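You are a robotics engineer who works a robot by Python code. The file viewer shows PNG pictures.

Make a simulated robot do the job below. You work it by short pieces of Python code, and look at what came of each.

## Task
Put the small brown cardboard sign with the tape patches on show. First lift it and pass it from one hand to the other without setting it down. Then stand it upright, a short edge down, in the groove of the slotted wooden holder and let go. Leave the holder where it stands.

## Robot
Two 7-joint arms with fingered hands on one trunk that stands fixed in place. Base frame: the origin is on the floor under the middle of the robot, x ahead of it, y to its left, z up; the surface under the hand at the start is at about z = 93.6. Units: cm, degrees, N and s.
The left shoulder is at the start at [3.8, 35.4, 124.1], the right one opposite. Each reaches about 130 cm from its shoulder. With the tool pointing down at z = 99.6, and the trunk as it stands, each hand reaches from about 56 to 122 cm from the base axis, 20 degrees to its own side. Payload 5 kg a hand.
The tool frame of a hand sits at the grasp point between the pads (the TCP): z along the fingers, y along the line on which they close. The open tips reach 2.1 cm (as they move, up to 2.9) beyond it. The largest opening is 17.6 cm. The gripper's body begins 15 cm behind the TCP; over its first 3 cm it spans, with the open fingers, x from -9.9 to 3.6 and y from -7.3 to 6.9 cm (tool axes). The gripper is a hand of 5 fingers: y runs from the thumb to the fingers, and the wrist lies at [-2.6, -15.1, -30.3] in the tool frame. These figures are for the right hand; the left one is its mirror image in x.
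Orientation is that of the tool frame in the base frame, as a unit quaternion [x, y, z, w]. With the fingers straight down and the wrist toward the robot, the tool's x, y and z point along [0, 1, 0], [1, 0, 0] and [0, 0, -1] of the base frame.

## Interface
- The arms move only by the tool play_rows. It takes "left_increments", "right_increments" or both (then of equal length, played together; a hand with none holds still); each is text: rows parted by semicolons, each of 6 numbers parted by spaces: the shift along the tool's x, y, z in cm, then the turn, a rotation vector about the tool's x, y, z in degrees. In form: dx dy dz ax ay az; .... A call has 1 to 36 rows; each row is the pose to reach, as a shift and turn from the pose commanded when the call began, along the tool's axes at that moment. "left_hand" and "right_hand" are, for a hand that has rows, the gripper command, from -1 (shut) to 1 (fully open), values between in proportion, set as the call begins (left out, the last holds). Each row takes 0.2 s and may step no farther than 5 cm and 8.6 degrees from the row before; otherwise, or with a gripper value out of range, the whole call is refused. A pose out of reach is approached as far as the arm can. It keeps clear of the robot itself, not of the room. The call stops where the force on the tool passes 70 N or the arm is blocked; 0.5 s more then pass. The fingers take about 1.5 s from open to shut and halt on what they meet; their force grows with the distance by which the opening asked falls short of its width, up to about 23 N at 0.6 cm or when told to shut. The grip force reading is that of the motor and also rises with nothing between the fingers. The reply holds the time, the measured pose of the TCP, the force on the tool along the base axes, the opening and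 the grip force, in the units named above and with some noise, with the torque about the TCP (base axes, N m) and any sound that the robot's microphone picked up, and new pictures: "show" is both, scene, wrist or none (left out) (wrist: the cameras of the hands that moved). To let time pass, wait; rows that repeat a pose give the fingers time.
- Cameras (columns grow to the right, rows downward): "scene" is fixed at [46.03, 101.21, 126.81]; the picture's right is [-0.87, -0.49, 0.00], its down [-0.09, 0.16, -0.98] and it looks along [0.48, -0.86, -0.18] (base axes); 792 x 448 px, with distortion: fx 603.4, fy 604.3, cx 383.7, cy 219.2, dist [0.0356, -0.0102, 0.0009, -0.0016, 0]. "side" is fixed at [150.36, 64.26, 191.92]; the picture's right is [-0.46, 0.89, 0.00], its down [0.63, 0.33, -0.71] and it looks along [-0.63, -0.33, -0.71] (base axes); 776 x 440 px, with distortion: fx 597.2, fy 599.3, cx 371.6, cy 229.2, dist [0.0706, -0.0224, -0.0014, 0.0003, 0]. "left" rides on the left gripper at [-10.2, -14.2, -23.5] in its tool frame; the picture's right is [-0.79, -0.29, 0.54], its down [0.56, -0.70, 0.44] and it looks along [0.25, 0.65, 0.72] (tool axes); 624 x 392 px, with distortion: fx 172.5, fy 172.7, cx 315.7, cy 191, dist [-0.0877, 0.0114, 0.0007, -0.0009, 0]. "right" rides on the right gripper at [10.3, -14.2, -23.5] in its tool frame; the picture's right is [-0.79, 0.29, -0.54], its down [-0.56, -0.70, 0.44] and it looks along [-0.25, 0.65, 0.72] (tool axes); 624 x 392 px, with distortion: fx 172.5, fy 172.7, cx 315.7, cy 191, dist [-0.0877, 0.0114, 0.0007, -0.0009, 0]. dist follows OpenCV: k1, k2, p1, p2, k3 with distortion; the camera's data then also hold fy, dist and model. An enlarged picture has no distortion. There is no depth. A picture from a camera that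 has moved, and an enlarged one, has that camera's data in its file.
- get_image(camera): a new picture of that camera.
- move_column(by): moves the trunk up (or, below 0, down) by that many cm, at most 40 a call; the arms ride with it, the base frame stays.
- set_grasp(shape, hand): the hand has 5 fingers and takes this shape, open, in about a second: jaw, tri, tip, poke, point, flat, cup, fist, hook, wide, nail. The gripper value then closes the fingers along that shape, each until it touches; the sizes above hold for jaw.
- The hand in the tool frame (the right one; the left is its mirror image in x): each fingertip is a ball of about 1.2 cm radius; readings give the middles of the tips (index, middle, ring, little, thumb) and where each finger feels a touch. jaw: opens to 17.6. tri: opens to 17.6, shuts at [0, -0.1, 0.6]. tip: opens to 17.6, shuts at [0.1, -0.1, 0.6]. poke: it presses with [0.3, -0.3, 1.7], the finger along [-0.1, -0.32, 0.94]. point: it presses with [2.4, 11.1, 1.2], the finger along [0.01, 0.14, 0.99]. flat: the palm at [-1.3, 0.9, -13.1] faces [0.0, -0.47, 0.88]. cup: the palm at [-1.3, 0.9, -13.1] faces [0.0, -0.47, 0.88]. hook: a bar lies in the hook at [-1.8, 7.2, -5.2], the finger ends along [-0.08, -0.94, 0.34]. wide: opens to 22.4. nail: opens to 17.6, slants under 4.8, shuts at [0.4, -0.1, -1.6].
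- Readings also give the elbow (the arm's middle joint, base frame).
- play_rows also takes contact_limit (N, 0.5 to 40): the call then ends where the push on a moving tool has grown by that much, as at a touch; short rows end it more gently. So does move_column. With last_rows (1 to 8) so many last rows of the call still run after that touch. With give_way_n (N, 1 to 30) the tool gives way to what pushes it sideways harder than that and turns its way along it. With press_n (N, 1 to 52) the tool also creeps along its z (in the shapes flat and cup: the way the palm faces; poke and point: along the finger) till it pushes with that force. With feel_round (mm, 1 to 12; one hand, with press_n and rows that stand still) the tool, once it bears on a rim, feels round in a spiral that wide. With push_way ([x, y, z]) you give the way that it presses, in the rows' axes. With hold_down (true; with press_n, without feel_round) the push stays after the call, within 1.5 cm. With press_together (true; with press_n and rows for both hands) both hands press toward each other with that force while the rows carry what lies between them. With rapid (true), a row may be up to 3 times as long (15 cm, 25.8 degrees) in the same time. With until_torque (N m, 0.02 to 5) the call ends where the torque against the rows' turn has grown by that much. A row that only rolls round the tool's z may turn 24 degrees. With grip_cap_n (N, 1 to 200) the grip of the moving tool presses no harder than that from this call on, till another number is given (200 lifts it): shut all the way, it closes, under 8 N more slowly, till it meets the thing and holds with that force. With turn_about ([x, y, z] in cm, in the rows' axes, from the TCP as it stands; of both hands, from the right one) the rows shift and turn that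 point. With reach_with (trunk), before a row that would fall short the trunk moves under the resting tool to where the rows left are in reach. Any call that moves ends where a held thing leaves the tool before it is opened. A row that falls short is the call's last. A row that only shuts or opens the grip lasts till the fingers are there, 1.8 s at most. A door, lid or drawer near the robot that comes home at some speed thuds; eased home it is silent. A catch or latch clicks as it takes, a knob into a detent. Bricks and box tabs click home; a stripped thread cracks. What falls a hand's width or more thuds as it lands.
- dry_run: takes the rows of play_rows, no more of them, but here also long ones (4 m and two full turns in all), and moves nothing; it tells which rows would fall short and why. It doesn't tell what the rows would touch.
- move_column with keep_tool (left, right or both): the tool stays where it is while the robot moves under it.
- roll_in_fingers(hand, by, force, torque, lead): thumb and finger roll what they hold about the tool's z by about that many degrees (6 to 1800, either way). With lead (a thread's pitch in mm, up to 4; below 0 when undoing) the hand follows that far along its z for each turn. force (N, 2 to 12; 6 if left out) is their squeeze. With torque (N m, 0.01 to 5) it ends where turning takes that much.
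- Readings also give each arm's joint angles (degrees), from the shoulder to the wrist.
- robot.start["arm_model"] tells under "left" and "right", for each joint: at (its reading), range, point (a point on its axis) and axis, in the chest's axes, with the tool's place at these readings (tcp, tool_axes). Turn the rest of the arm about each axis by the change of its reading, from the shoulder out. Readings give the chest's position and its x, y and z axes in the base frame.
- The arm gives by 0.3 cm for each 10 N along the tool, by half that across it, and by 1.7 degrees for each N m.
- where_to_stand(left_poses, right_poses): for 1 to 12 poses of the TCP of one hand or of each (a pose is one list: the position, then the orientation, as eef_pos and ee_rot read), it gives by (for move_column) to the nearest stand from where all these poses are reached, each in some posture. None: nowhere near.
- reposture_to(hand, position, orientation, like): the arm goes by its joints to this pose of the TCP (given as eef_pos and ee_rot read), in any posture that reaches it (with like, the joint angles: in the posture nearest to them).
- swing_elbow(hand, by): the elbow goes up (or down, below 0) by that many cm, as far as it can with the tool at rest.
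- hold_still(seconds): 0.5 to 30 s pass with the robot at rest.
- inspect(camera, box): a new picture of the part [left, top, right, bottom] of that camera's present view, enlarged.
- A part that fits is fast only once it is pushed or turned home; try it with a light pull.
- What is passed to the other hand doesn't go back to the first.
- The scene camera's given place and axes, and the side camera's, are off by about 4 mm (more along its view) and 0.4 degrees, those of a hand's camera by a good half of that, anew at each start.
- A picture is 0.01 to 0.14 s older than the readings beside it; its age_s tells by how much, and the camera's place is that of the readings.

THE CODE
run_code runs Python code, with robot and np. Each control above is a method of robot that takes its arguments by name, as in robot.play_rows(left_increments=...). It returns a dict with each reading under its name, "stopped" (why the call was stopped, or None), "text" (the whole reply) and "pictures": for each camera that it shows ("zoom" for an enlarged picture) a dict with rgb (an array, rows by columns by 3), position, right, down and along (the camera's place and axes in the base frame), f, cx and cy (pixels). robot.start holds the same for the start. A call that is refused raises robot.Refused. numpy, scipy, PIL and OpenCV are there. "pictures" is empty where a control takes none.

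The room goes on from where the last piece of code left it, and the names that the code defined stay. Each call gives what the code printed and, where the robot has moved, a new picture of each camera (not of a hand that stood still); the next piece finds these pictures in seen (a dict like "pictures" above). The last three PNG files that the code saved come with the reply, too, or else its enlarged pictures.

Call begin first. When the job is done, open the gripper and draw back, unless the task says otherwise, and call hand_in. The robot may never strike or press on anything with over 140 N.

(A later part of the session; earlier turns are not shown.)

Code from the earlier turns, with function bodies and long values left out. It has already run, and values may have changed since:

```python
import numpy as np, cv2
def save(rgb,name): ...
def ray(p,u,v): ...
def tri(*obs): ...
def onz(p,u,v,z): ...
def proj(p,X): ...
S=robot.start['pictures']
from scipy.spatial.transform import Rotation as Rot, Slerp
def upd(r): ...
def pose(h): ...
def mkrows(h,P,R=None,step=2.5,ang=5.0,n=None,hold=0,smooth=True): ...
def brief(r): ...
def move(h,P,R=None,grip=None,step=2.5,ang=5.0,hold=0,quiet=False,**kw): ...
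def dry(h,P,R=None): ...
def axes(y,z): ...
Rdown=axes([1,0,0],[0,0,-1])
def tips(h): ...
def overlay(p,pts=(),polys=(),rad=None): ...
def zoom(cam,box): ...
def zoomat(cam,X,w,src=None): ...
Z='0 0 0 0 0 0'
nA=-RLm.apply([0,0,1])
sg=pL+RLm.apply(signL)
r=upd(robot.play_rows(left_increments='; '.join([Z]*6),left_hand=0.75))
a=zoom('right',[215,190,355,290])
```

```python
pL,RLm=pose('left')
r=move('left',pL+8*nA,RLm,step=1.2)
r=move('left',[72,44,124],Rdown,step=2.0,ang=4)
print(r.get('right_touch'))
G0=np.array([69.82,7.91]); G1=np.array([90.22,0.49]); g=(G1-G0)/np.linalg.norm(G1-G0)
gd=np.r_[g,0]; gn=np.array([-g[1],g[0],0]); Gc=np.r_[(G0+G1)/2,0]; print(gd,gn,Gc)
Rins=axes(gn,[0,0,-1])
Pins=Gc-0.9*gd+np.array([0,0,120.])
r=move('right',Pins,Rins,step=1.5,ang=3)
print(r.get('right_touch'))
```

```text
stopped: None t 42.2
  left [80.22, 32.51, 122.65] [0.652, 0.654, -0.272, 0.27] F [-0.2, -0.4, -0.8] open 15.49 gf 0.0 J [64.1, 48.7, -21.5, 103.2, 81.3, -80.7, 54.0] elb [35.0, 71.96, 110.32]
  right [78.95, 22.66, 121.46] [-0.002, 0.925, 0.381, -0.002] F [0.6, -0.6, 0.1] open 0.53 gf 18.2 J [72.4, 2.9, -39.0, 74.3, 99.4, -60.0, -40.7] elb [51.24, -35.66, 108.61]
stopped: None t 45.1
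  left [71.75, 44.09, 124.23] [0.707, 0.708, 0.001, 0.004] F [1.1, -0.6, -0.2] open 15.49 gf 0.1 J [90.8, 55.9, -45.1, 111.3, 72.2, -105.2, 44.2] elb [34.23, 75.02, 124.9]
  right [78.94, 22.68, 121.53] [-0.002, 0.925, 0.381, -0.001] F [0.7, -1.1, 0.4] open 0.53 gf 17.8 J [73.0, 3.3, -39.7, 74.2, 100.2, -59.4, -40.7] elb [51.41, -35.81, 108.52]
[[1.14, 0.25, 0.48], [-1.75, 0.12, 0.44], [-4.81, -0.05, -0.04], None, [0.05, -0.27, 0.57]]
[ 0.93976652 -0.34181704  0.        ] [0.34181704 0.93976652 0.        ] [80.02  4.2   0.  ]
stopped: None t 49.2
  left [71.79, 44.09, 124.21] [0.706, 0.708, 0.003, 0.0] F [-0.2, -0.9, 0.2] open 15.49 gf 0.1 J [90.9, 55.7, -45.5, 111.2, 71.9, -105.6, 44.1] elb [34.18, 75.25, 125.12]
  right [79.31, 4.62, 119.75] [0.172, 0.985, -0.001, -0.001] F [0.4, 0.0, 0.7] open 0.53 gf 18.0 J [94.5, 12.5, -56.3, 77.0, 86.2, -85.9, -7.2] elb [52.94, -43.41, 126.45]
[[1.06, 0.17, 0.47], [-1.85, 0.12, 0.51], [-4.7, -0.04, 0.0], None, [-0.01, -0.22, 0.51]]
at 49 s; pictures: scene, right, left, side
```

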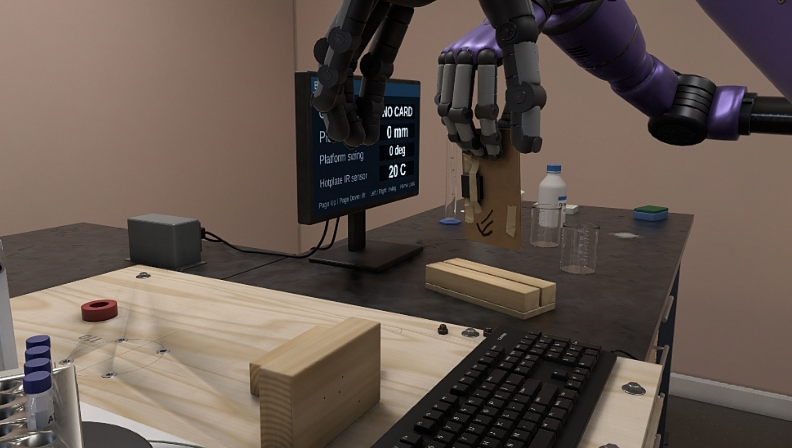

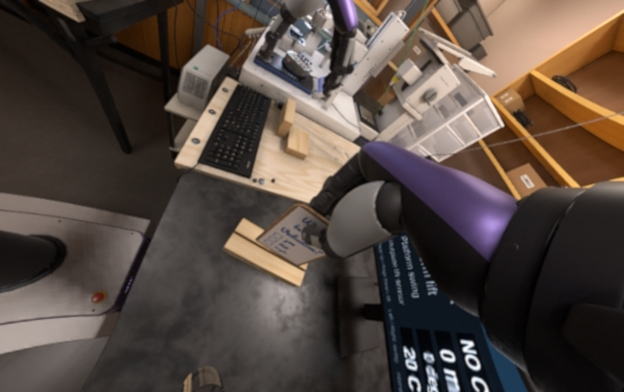

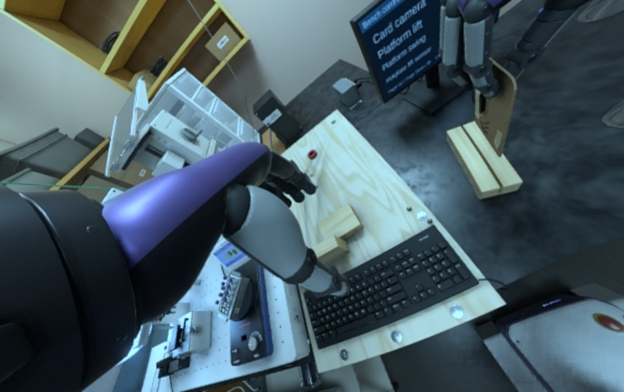

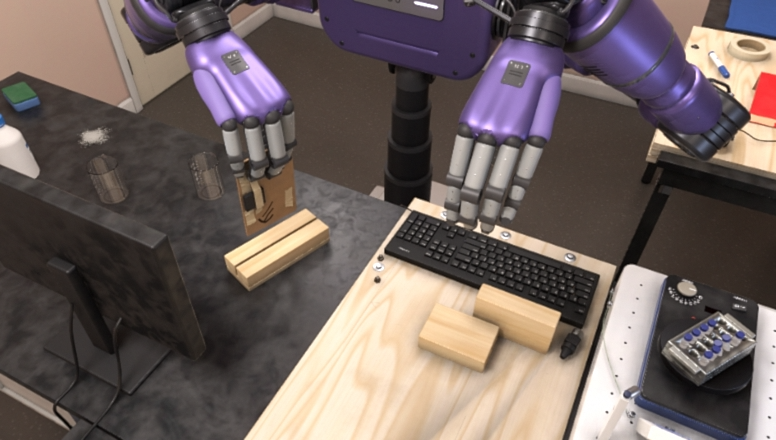

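```python
A=zoom('side',[195,160,355,300]); save(A['rgb'],'a.png')
B=zoom('scene',[400,190,600,320]); save(B['rgb'],'b.png')
C=zoom('right',[210,195,340,295]); save(C['rgb'],'c.png')
```

```text
at 49 s; pictures: a.png, b.png, c.png
```

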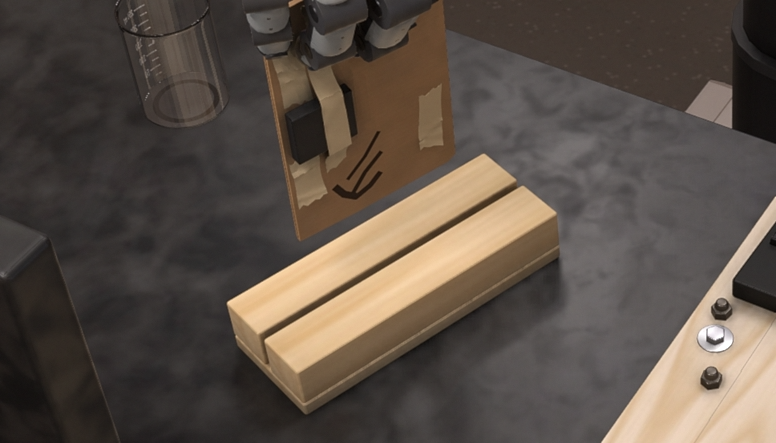

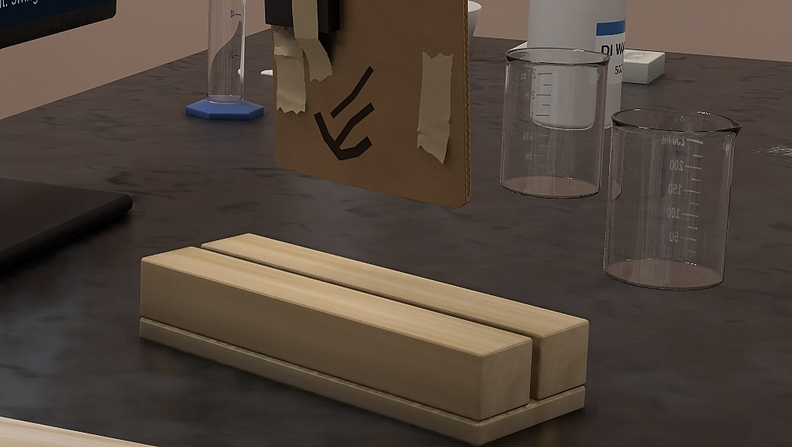

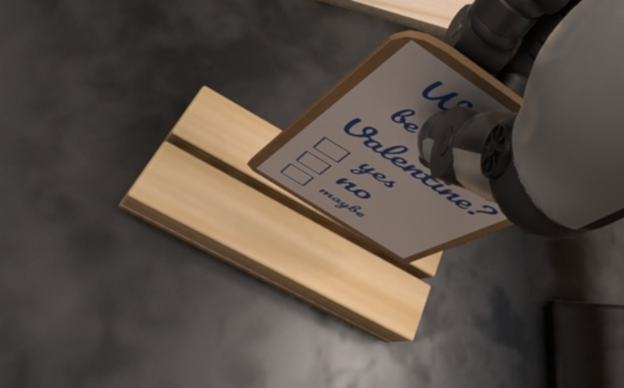

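```python
def H(X): 
    X=np.array(X)-Gc; return np.array([X@gd,X@gn,X[2]]).round(2)
for name,obs in {
 'far groove +y':[(A,264,340),(B,190,246)],
 'far groove -y':[(A,258,334),(B,202,244)],
 'near groove +y':[(A,523,185),(B,532,338)],
 'near groove -y':[(A,516,181),(B,542,337)],
 'far +y':[(A,301,374),(B,141,259)],
 'near +y':[(A,557,213),(B,480,356)],
 'near -y':[(A,485,153),(B,589,320)],
 'far -y':[(A,227,302),(B,250,233)],
 'sign bot far (+y face)':[(A,301,240),(B,275,166)],
 'sign bot near (+y face)':[(A,455,157),(B,465,208)],
 'C near groove +y':[(A,523,185),(B,532,338),(C,171,132)],
 'C near +y':[(A,557,213),(B,480,356),(C,204,86)],
 'C near -y':[(A,485,153),(B,589,320),(C,123,199)],
 'C far groove -y':[(A,258,334),(B,202,244),(C,431,285)],
 'C sign far':[(A,299,239),(B,279,165),(C,407,262)],
 'C sign near':[(A,453,155),(B,470,207),(C,247,164)],
 }.items():
    X,e=tri(*obs); print(name,H(X),e)
pR,RRm=pose('right'); print('TCP',H(pR))
D=zoom('left',[420,50,560,210]); save(D['rgb'],'a.png')
```

```text
far groove +y [10.71  0.4  98.23] [0.13, 0.13]
far groove -y [10.65 -0.41 98.18] [0.19, 0.19]
near groove +y [-11.14   0.35  98.15] [0.13, 0.13]
near groove -y [-11.13  -0.44  98.02] [0.15, 0.15]
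far +y [10.51  4.39 98.2 ] [0.2, 0.2]
near +y [-11.11   4.21  98.12] [0.08, 0.08]
near -y [-11.21  -4.13  98.15] [0.14, 0.14]
far -y [10.61 -4.23 98.18] [0.17, 0.17]
sign bot far (+y face) [  5.98  -0.99 103.27] [0.1, 0.1]
sign bot near (+y face) [ -6.37  -0.6  103.28] [0.16, 0.16]
C near groove +y [-11.04   0.49  98.25] [0.08, 0.25, 0.2]
C near +y [-11.01   4.35  98.22] [0.04, 0.22, 0.2]
C near -y [-11.09  -4.21  98.12] [0.18, 0.18, 0.19]
C far groove -y [10.71 -0.2  98.36] [0.16, 0.33, 0.24]
C sign far [  6.07  -1.13 103.37] [0.14, 0.25, 0.22]
C sign near [ -6.29  -0.7  103.41] [0.14, 0.34, 0.26]
TCP [ -0.81   0.15 119.75]
at 49 s; pictures: a.png
```

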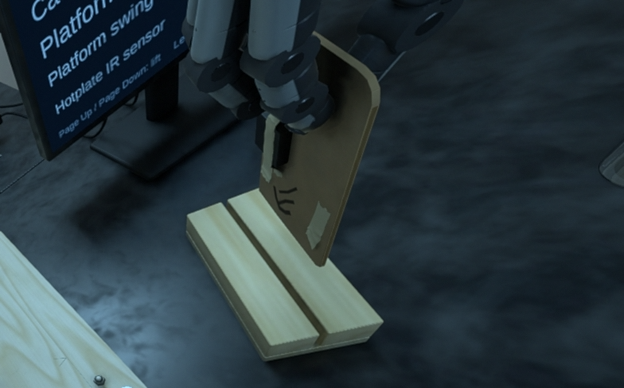

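```python
def planeN(p,a,b):
    n=np.cross(ray(p,*a)[1],ray(p,*b)[1]); return n/np.linalg.norm(n)
Ns=np.array([planeN(B,(465,195),(464,5)),planeN(D,(325,255),(372,107)),planeN(A,(455,150),(442,5)),planeN(C,(249,161),(390,37))])
v=np.linalg.svd(Ns)[2][-1]; v*=np.sign(v[2]); print('edge dir in holder frame',v@gd,v@gn,v[2],Ns@v)
pR,RRm=pose('right')
def W(a,b,z): return Gc+a*gd+b*gn+np.array([0,0,z])
bf=W(6.0,-1.15,103.28); bn=W(-6.35,-0.76,103.28)
e1=(bf-bn)/np.linalg.norm(bf-bn); e3=v-e1*(v@e1); e3/=np.linalg.norm(e3); e2=np.cross(e3,e1)
Rs=Rot.from_matrix(np.stack([e1,e2,e3],1)); Rg=Rot.from_matrix(np.stack([gd,gn,[0,0,1]],1))
bT=RRm.inv().apply((bf+bn)/2-pR); RsT=RRm.inv()*Rs
Rt=Rg*RsT.inv(); print('bottom in tool',bT,'corr',(Rt*RRm.inv()).as_rotvec(degrees=True))
def tgt(a,b,z): return W(a,b,z)-Rt.apply(bT)
r=move('right',tgt(-0.2,-0.02,99.2),Rt,step=0.7,ang=1,hold=2)
print(r.get('right_touch'))
A=zoom('side',[210,185,345,295]); save(A['rgb'],'a.png')
B=zoom('scene',[415,220,570,320]); save(B['rgb'],'b.png')
D=zoom('left',[430,95,540,205]); save(D['rgb'],'c.png')
```

```text
edge dir in holder frame 0.01598836279056718 0.07058082566609572 0.9973779220052796 [-0.00959712  0.00912433  0.00338807  0.00024524]
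bottom in tool [-0.6591522  -1.07085517 16.47147234] corr [ 3.80696557 -1.45312871  1.80797691]
stopped: None t 51.0
  left [71.79, 44.1, 124.21] [0.706, 0.708, 0.003, 0.0] F [0.3, 0.3, 0.4] open 15.49 gf 0.1 J [91.2, 55.6, -45.4, 111.0, 72.0, -105.8, 44.0] elb [34.37, 75.14, 124.98]
  right [79.15, 4.26, 115.94] [0.156, 0.987, 0.033, 0.007] F [-0.1, 0.6, -1.4] open 0.53 gf 18.5 J [89.9, 15.8, -56.0, 82.3, 86.0, -80.9, -8.7] elb [52.9, -45.88, 122.41]
[[1.08, 0.25, 0.5], [-1.79, 0.1, 0.53], [-4.82, 0.0, 0.0], None, [-0.08, -0.16, 0.54]]
at 51 s; pictures: scene, right, side, a.png, b.png, c.png
```

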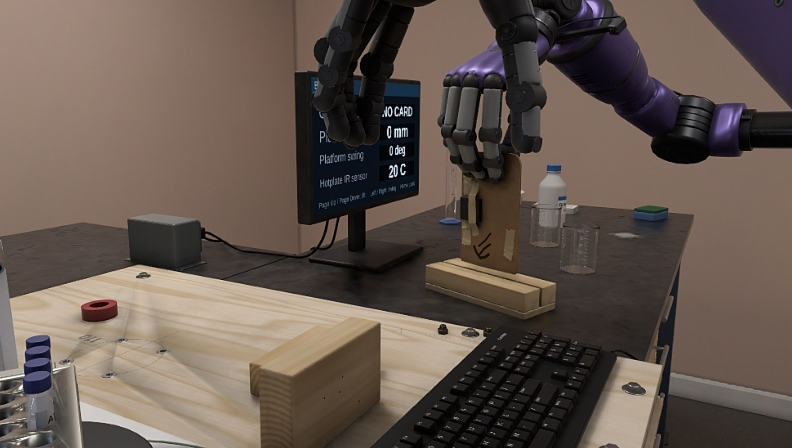

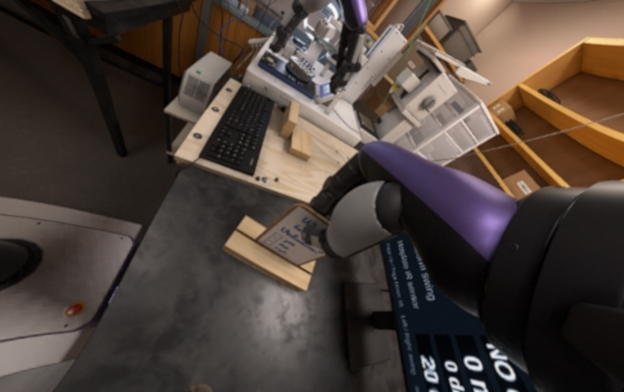

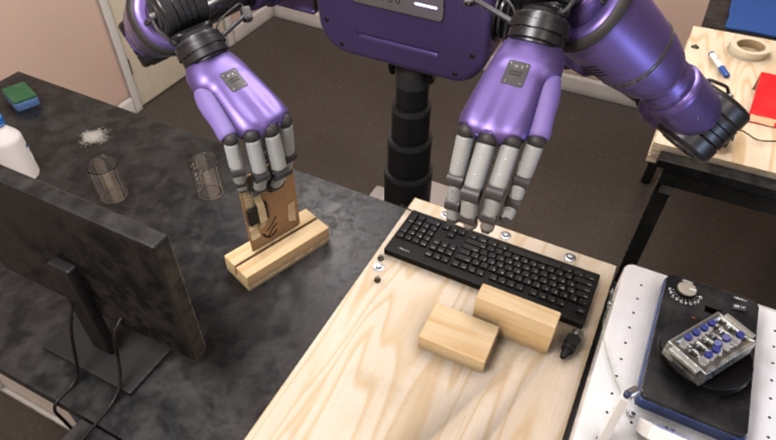

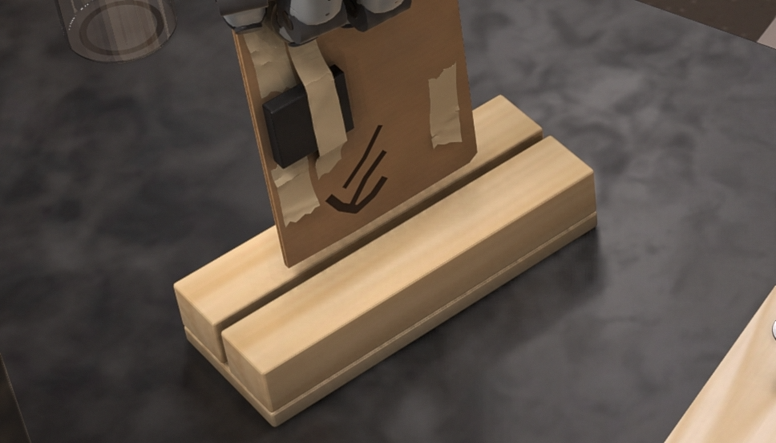

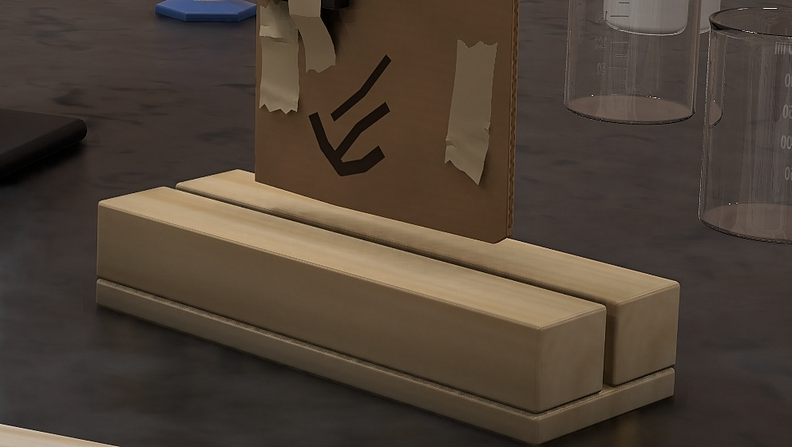

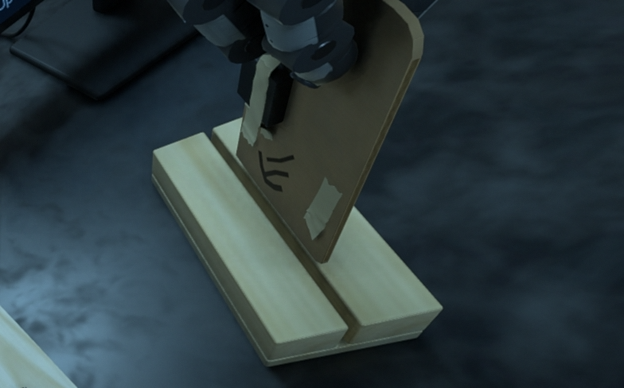

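```python
def cross_sec(lines,a):
    M=[];b=[]
    for p,u,v in lines:
        n=planeN(p,u,v); o=np.array(p['position'])
        M.append([n@gn,n[2]]); b.append(n@(o-Gc-a*gd))
    M=np.array(M);b=np.array(b); s=np.linalg.lstsq(M,b,rcond=None)[0]
    return s.round(2),(M@s-b).round(2)
L={'groove+':[(A,(222,331),(550,135)),(B,(164,186),(606,307)),(D,(203,131),(349,329))],
   'groove-':[(A,(217,323),(542,129)),(B,(177,183),(617,305)),(D,(213,127),(362,325))],
   'sign+':[(A,(289,268),(470,162)),(B,(255,181),(496,243)),(D,(236,157),(317,262))]}
for k,l in L.items():
    for a in(-6,6): print(k,a,'AB',cross_sec(l[:2],a)[0],'BD',cross_sec(l[1:],a)[0],'all',cross_sec(l,a))
pR,RRm=pose('right'); print(H(pR+RRm.apply(bT)))
C=zoom('right',[215,200,330,295]); save(C['rgb'],'c.png')
```

```text
groove+ -6 AB [ 0.68 98.37] BD [ 0.33 98.25] all (array([ 0.4 , 98.22]), array([-0.11,  0.05,  0.07]))
groove+ 6 AB [ 0.76 98.48] BD [ 0.31 98.32] all (array([ 0.4 , 98.28]), array([-0.14,  0.06,  0.09]))
groove- -6 AB [-4.000e-02  9.832e+01] BD [-0.4  98.19] all (array([-0.33, 98.16]), array([-0.12,  0.05,  0.08]))
groove- 6 AB [ 0.14 98.51] BD [-0.42 98.31] all (array([-0.31, 98.27]), array([-0.18,  0.08,  0.12]))
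sign+ -6 AB [ 0.41 99.55] BD [-1.000e-02  9.941e+01] all (array([8.000e-02, 9.938e+01]), array([-0.14,  0.06,  0.09]))
sign+ 6 AB [ 0.32 99.55] BD [3.000e-02 9.945e+01] all (array([9.000e-02, 9.942e+01]), array([-0.1 ,  0.04,  0.06]))
[-0.12 -0.17 99.44]
at 51 s; pictures: c.png
```

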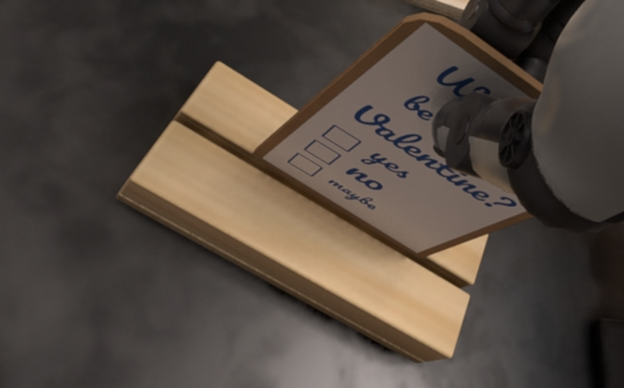

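```python
def rel(h,pts,grip=None,**kw):
    p0,R0=pose(h)
    s='; '.join(' '.join('%.3f'%x for x in np.r_[R0.inv().apply(np.array(d,float)),0,0,0]) for d in pts)
    a={h+'_increments':s}
    if grip is not None: a[h+'_hand']=grip
    r=upd(robot.play_rows(**a,**kw)); brief(r); return r
up=np.array([0,0,1.])
pts=[0.12*gn]*2+[0.12*gn-up*d for d in np.arange(0.2,2.21,0.2)]; pts+=[pts[-1]]*2
r=rel('right',pts,contact_limit=2.5)
print(r.get('right_touch'),r.get('right_mean force'))
pR,RRm=pose('right'); print(H(pR+RRm.apply(bT)))
A=zoom('side',[210,185,345,295]); save(A['rgb'],'a.png')
B=zoom('scene',[415,220,570,320]); save(B['rgb'],'b.png')
D=zoom('left',[430,95,540,205]); save(D['rgb'],'c.png')
```

```text
stopped: None t 54.2
  left [71.78, 44.09, 124.22] [0.706, 0.708, 0.003, 0.0] F [-0.3, 0.4, 0.4] open 15.49 gf 0.1 J [91.2, 55.6, -45.4, 111.0, 72.0, -105.8, 44.0] elb [34.37, 75.14, 124.98]
  right [79.26, 4.59, 113.65] [0.157, 0.987, 0.033, 0.007] F [-1.1, 0.5, -0.1] open 0.37 gf 18.2 J [88.2, 16.1, -56.5, 83.4, 84.9, -79.9, -8.6] elb [52.74, -46.45, 120.95]
[[1.05, 0.2, 0.6], [-1.7, 0.06, 0.51], [-4.8, 0.05, -0.06], None, [-0.06, -0.22, 0.47]] [-0.06, -0.36, -0.27]
[-0.13  0.17 97.15]
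at 54 s; pictures: scene, right, side, a.png, b.png, c.png
```

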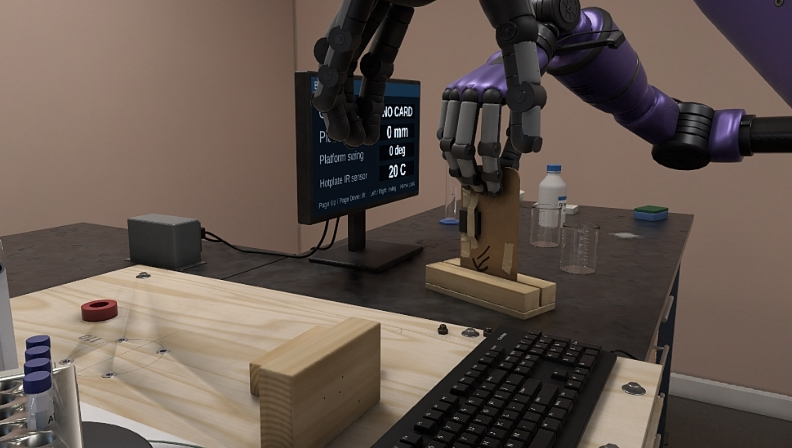

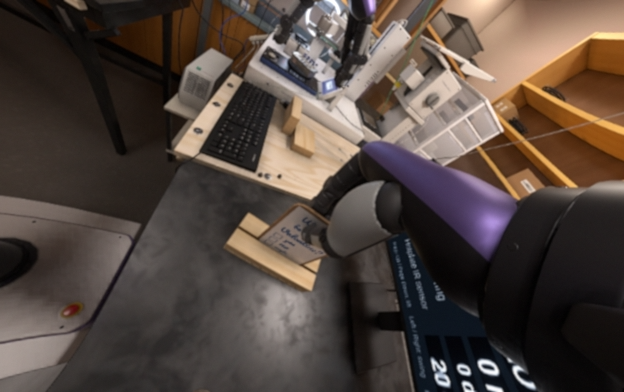

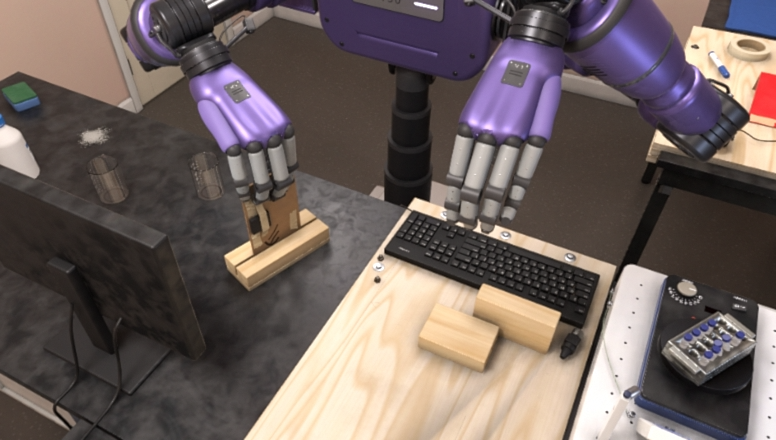

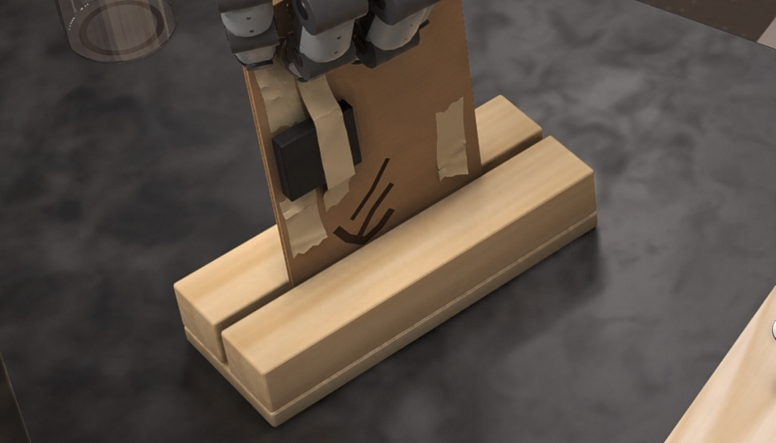

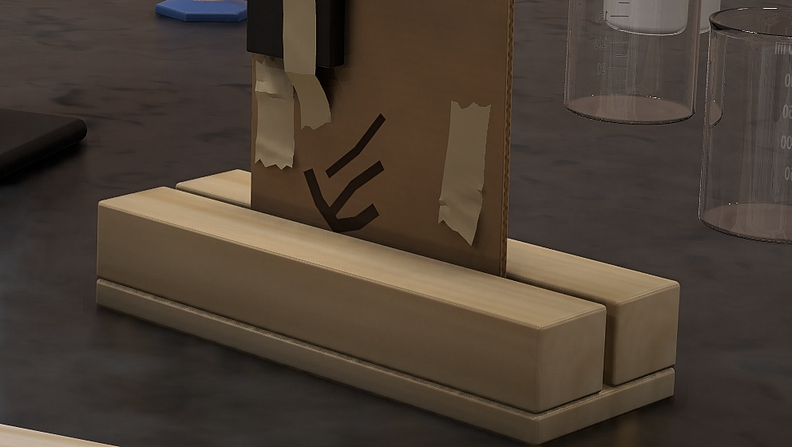

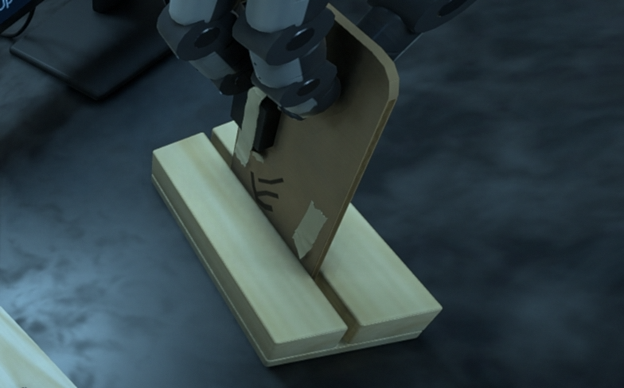

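```python
pts=[-0.1*gn-up*d for d in list(np.arange(0.2,1.7,0.2))+list(np.arange(1.7,2.81,0.1))]
r=rel('right',pts,contact_limit=2.5)
print(r.get('right_touch'),r.get('right_mean force'))
pR,RRm=pose('right'); print(H(pR+RRm.apply(bT)))
r=upd(robot.hold_still(seconds=0.6)); print(r['right_force'],r.get('right_mean force'),r['right_ft_torque'])
A=zoom('side',[210,185,345,295]); save(A['rgb'],'a.png')
B=zoom('scene',[415,220,570,320]); save(B['rgb'],'b.png')
D=zoom('left',[430,95,540,205]); save(D['rgb'],'c.png')
```

```text
stopped: stopped in row 15 (right hand): the force on the tool changed by as much as was asked; the commanded pose now lies on the row's line, as far along as the tool got t 57.6
  left [71.77, 44.1, 124.22] [0.706, 0.708, 0.003, 0.0] F [0.4, -0.8, -0.3] open 15.49 gf 0.0 J [91.2, 55.6, -45.4, 111.0, 72.0, -105.8, 44.0] elb [34.37, 75.14, 124.98]
  right [79.12, 4.53, 111.73] [0.156, 0.987, 0.033, 0.008] F [-1.6, 0.9, 1.3] open 0.37 gf 17.9 J [86.8, 16.5, -56.8, 84.2, 84.0, -79.0, -8.9] elb [52.35, -46.5, 119.78]
[[1.09, 0.2, 0.54], [-1.79, 0.12, 0.49], [-4.69, -0.02, 0.02], None, [-0.05, -0.22, 0.41]] None
[-2.100e-01  7.000e-02  9.523e+01]
[-1.0, 0.3, 1.9] [-0.45, 0.24, 1.84] [-0.04, 0.0, -0.01]
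at 58 s; pictures: scene, right, side, a.png, b.png, c.png
```

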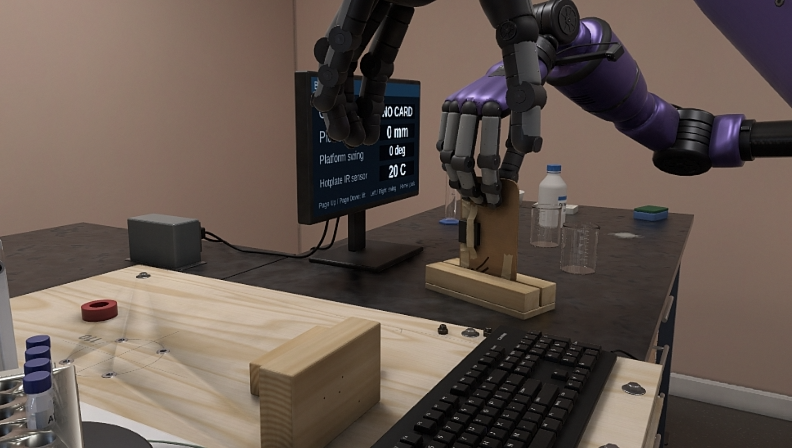

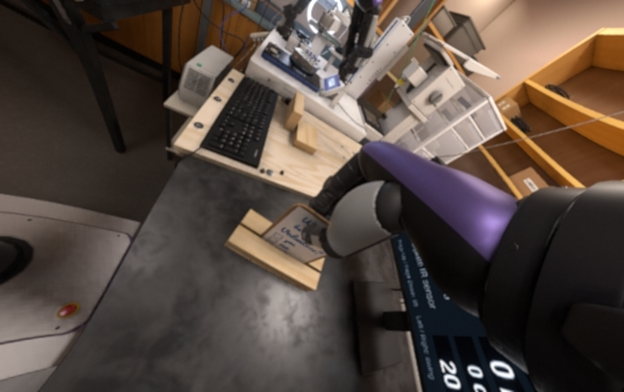

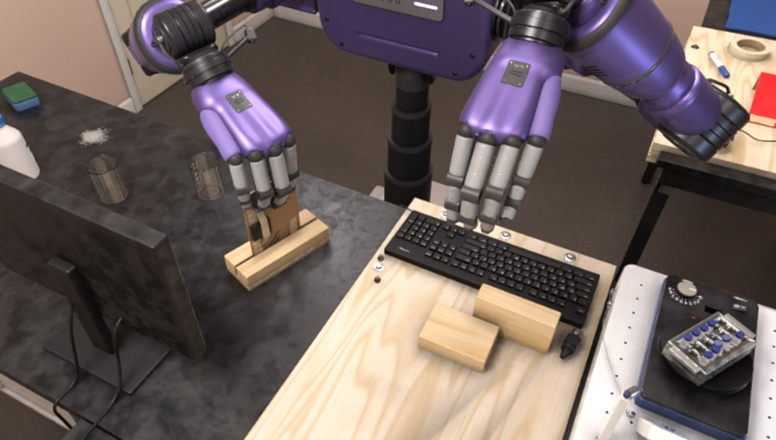

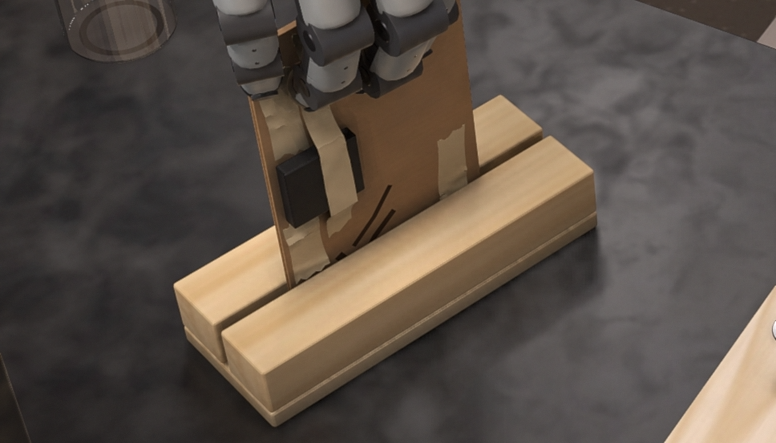

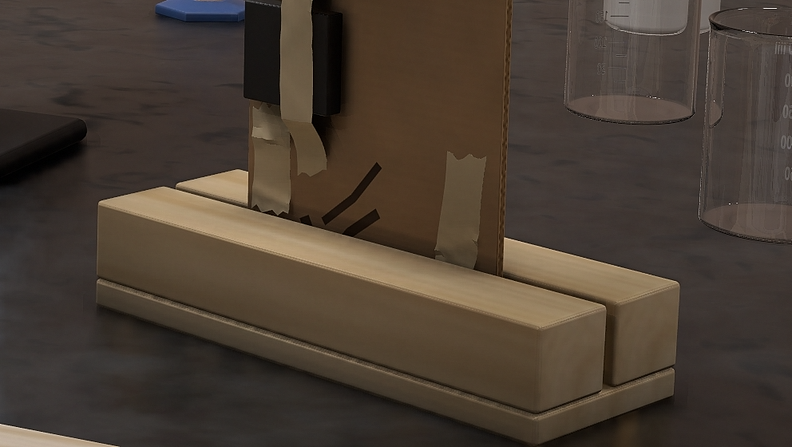

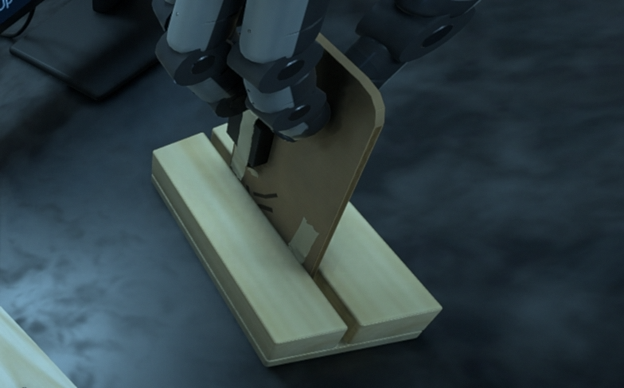

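```python
for gv in(-0.88,-0.7,-0.45,0.0):
    r=upd(robot.play_rows(right_increments='; '.join([Z]*3),right_hand=gv))
    print(gv,r['stopped'],r['right_opening'],r.get('right_touch'),r.get('right_mean force'),[l for l in r['text'].split('\n') if 'sound' in l])
B=zoom('scene',[380,150,620,320]); save(B['rgb'],'b.png')
D=zoom('left',[420,60,570,210]); save(D['rgb'],'c.png')
```

```text
-0.88 None 0.86 None [0.06, 0.06, 0.69] []
-0.7 None 2.34 None [-0.05, -0.08, -0.07] []
-0.45 None 4.63 None [0.13, 0.16, 0.05] []
0.0 None 8.39 None [0.02, -0.01, -0.05] []
at 68 s; pictures: scene, right, side, b.png, c.png
```

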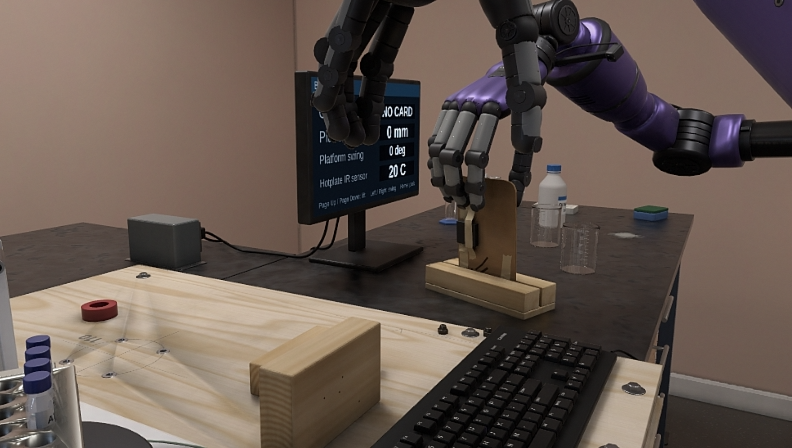

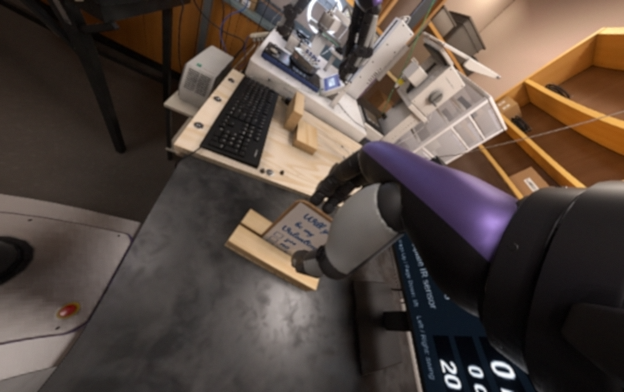

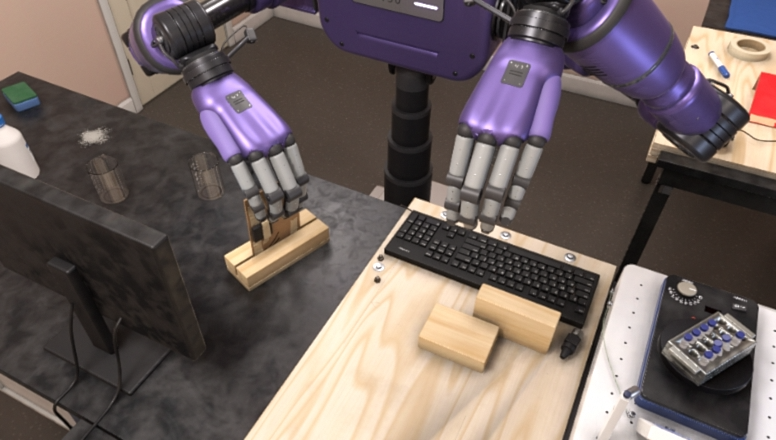

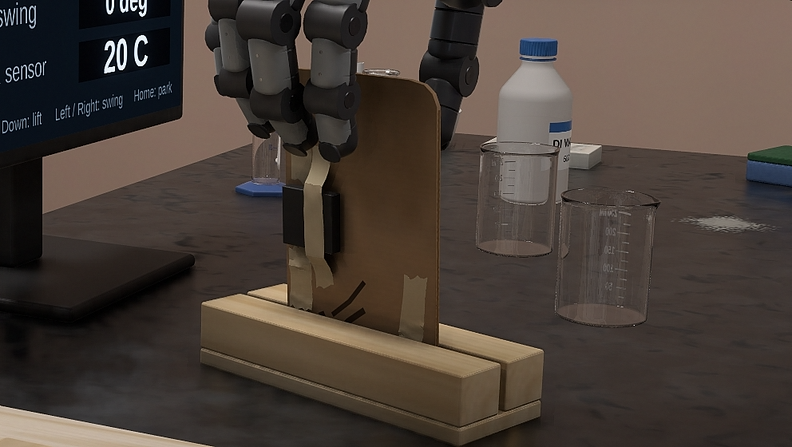

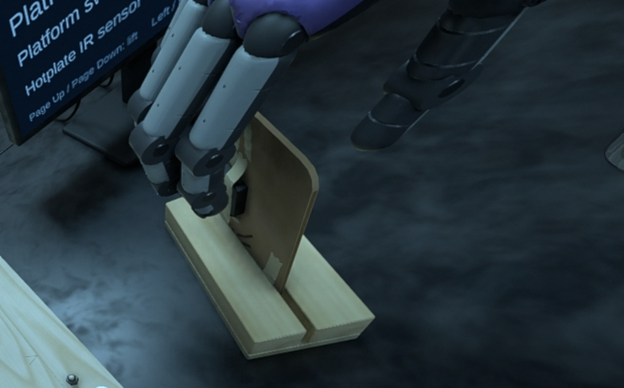

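```python
r=rel('right',[up*d for d in np.arange(1,16.1,1.0)],grip=0.4,contact_limit=3)
pR,RRm=pose('right')
r=move('right',[71,-12,131],RRm,grip=1.0,step=2.0)
r=upd(robot.hold_still(seconds=3))
A=zoom('side',[195,160,355,300]); save(A['rgb'],'a.png')
B=zoom('scene',[380,160,620,325]); save(B['rgb'],'b.png')
D=zoom('left',[420,70,560,210]); save(D['rgb'],'c.png')
```

```text
stopped: None t 74.5
  left [71.84, 44.06, 124.01] [0.706, 0.708, 0.003, 0.0] F [-0.5, 0.5, 0.0] open 15.49 gf 0.0 J [90.6, 55.8, -45.5, 111.3, 71.9, -105.4, 44.1] elb [34.09, 75.22, 125.1]
  right [79.02, 4.4, 127.77] [0.156, 0.987, 0.033, 0.007] F [-0.7, 0.2, 0.6] open 12.3 gf 0.1 J [97.9, 11.8, -52.3, 74.0, 88.8, -87.4, -9.4] elb [52.88, -42.76, 130.05]
stopped: None t 77.0
  left [71.86, 44.06, 123.98] [0.706, 0.708, 0.003, 0.0] F [0.2, 1.6, -0.3] open 15.49 gf 0.1 J [90.1, 56.0, -45.6, 111.6, 71.7, -105.0, 44.2] elb [34.03, 75.02, 125.62]
  right [71.06, -12.09, 130.88] [0.157, 0.987, 0.036, 0.008] F [-0.2, -0.2, -0.9] open 16.86 gf 0.1 J [94.4, 28.1, -44.5, 91.7, 96.3, -94.4, -5.7] elb [48.91, -56.69, 128.19]
at 81 s; pictures: scene, right, side, a.png, b.png, c.png
```

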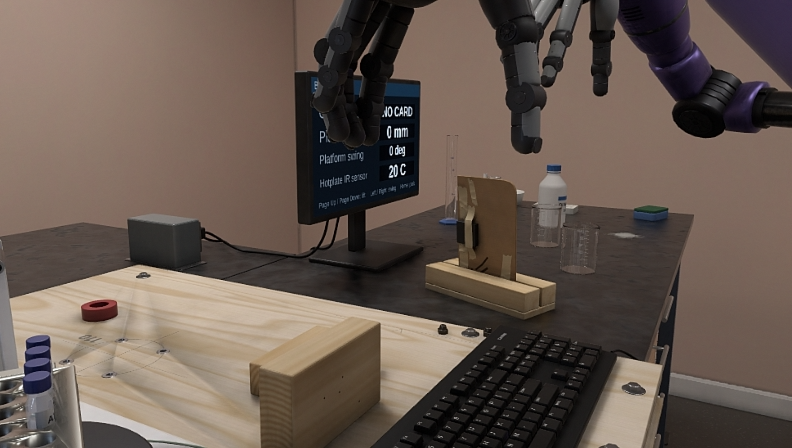

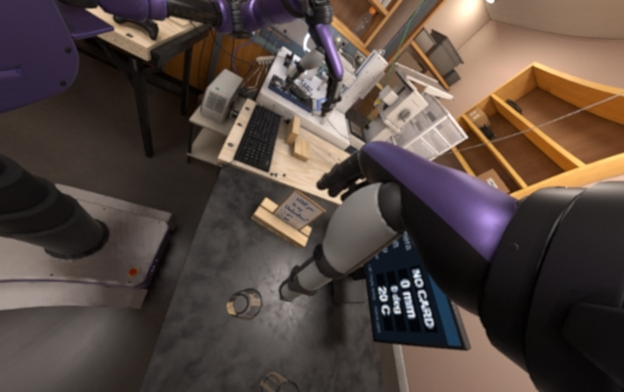

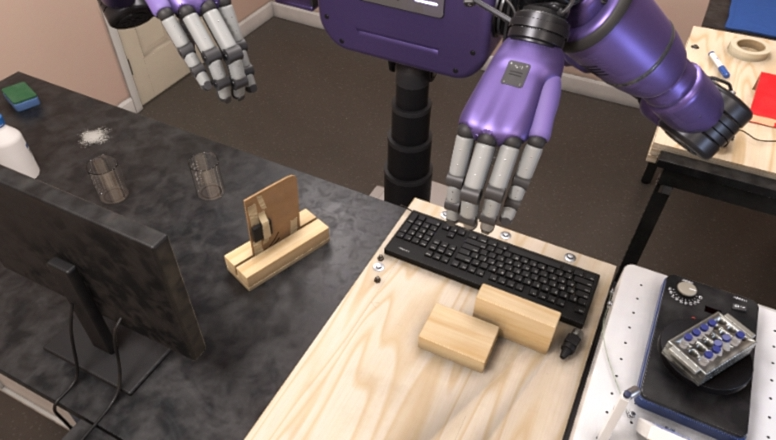

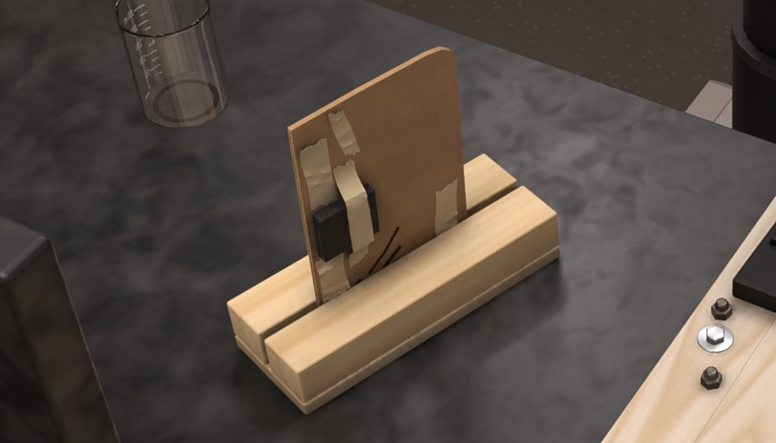

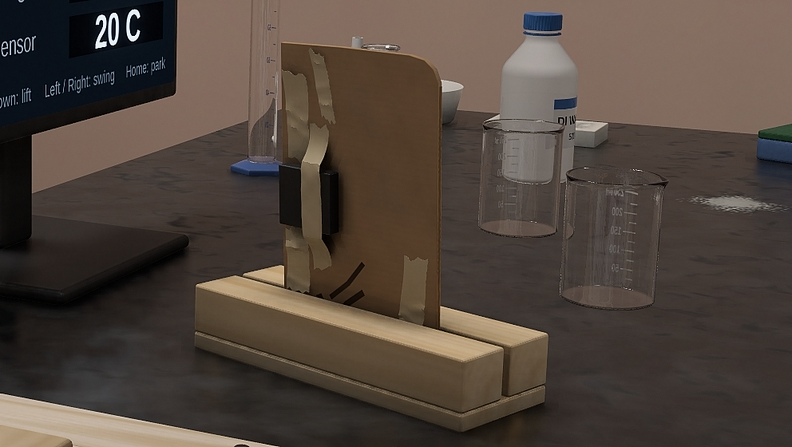

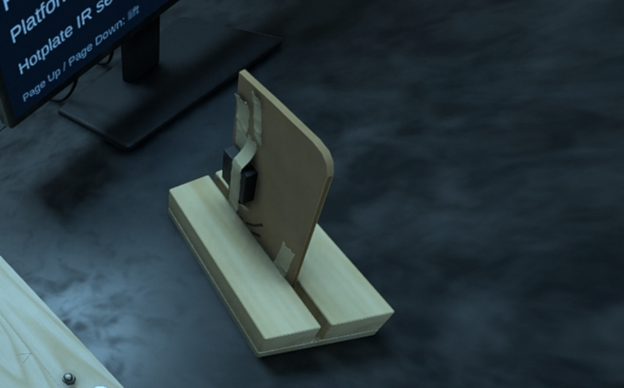

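```python
T,e=tri((A,292,129),(B,281,43),(D,240,71)); Bm,e2=tri((A,321,304),(B,285,289))
print('top far corner',H(T),e,'at groove rim',H(Bm),e2)
d=T-Bm; print('tilt deg',np.degrees(np.arccos(d[2]/np.linalg.norm(d))).round(1),'bottom z',T[2]-19.5)
a=S['side']['rgb'].astype(float); b=robot.get_image(camera='side')['pictures']['side']['rgb'].astype(float)
save(np.clip(np.abs(a-b)*2,0,255).astype(np.uint8),'a.png')
```

```text
top far corner [  6.17   1.06 114.73] [0.25, 0.05, 0.21] at groove rim [ 6.11  0.28 98.2 ] [0.1, 0.1]
tilt deg 2.7 bottom z 95.23
at 83 s; pictures: a.png
```

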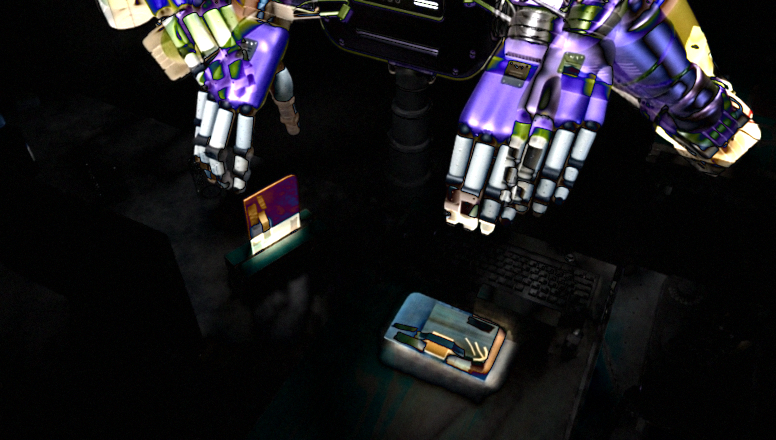

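Request:
hand_in()

```text
Handed in.
```

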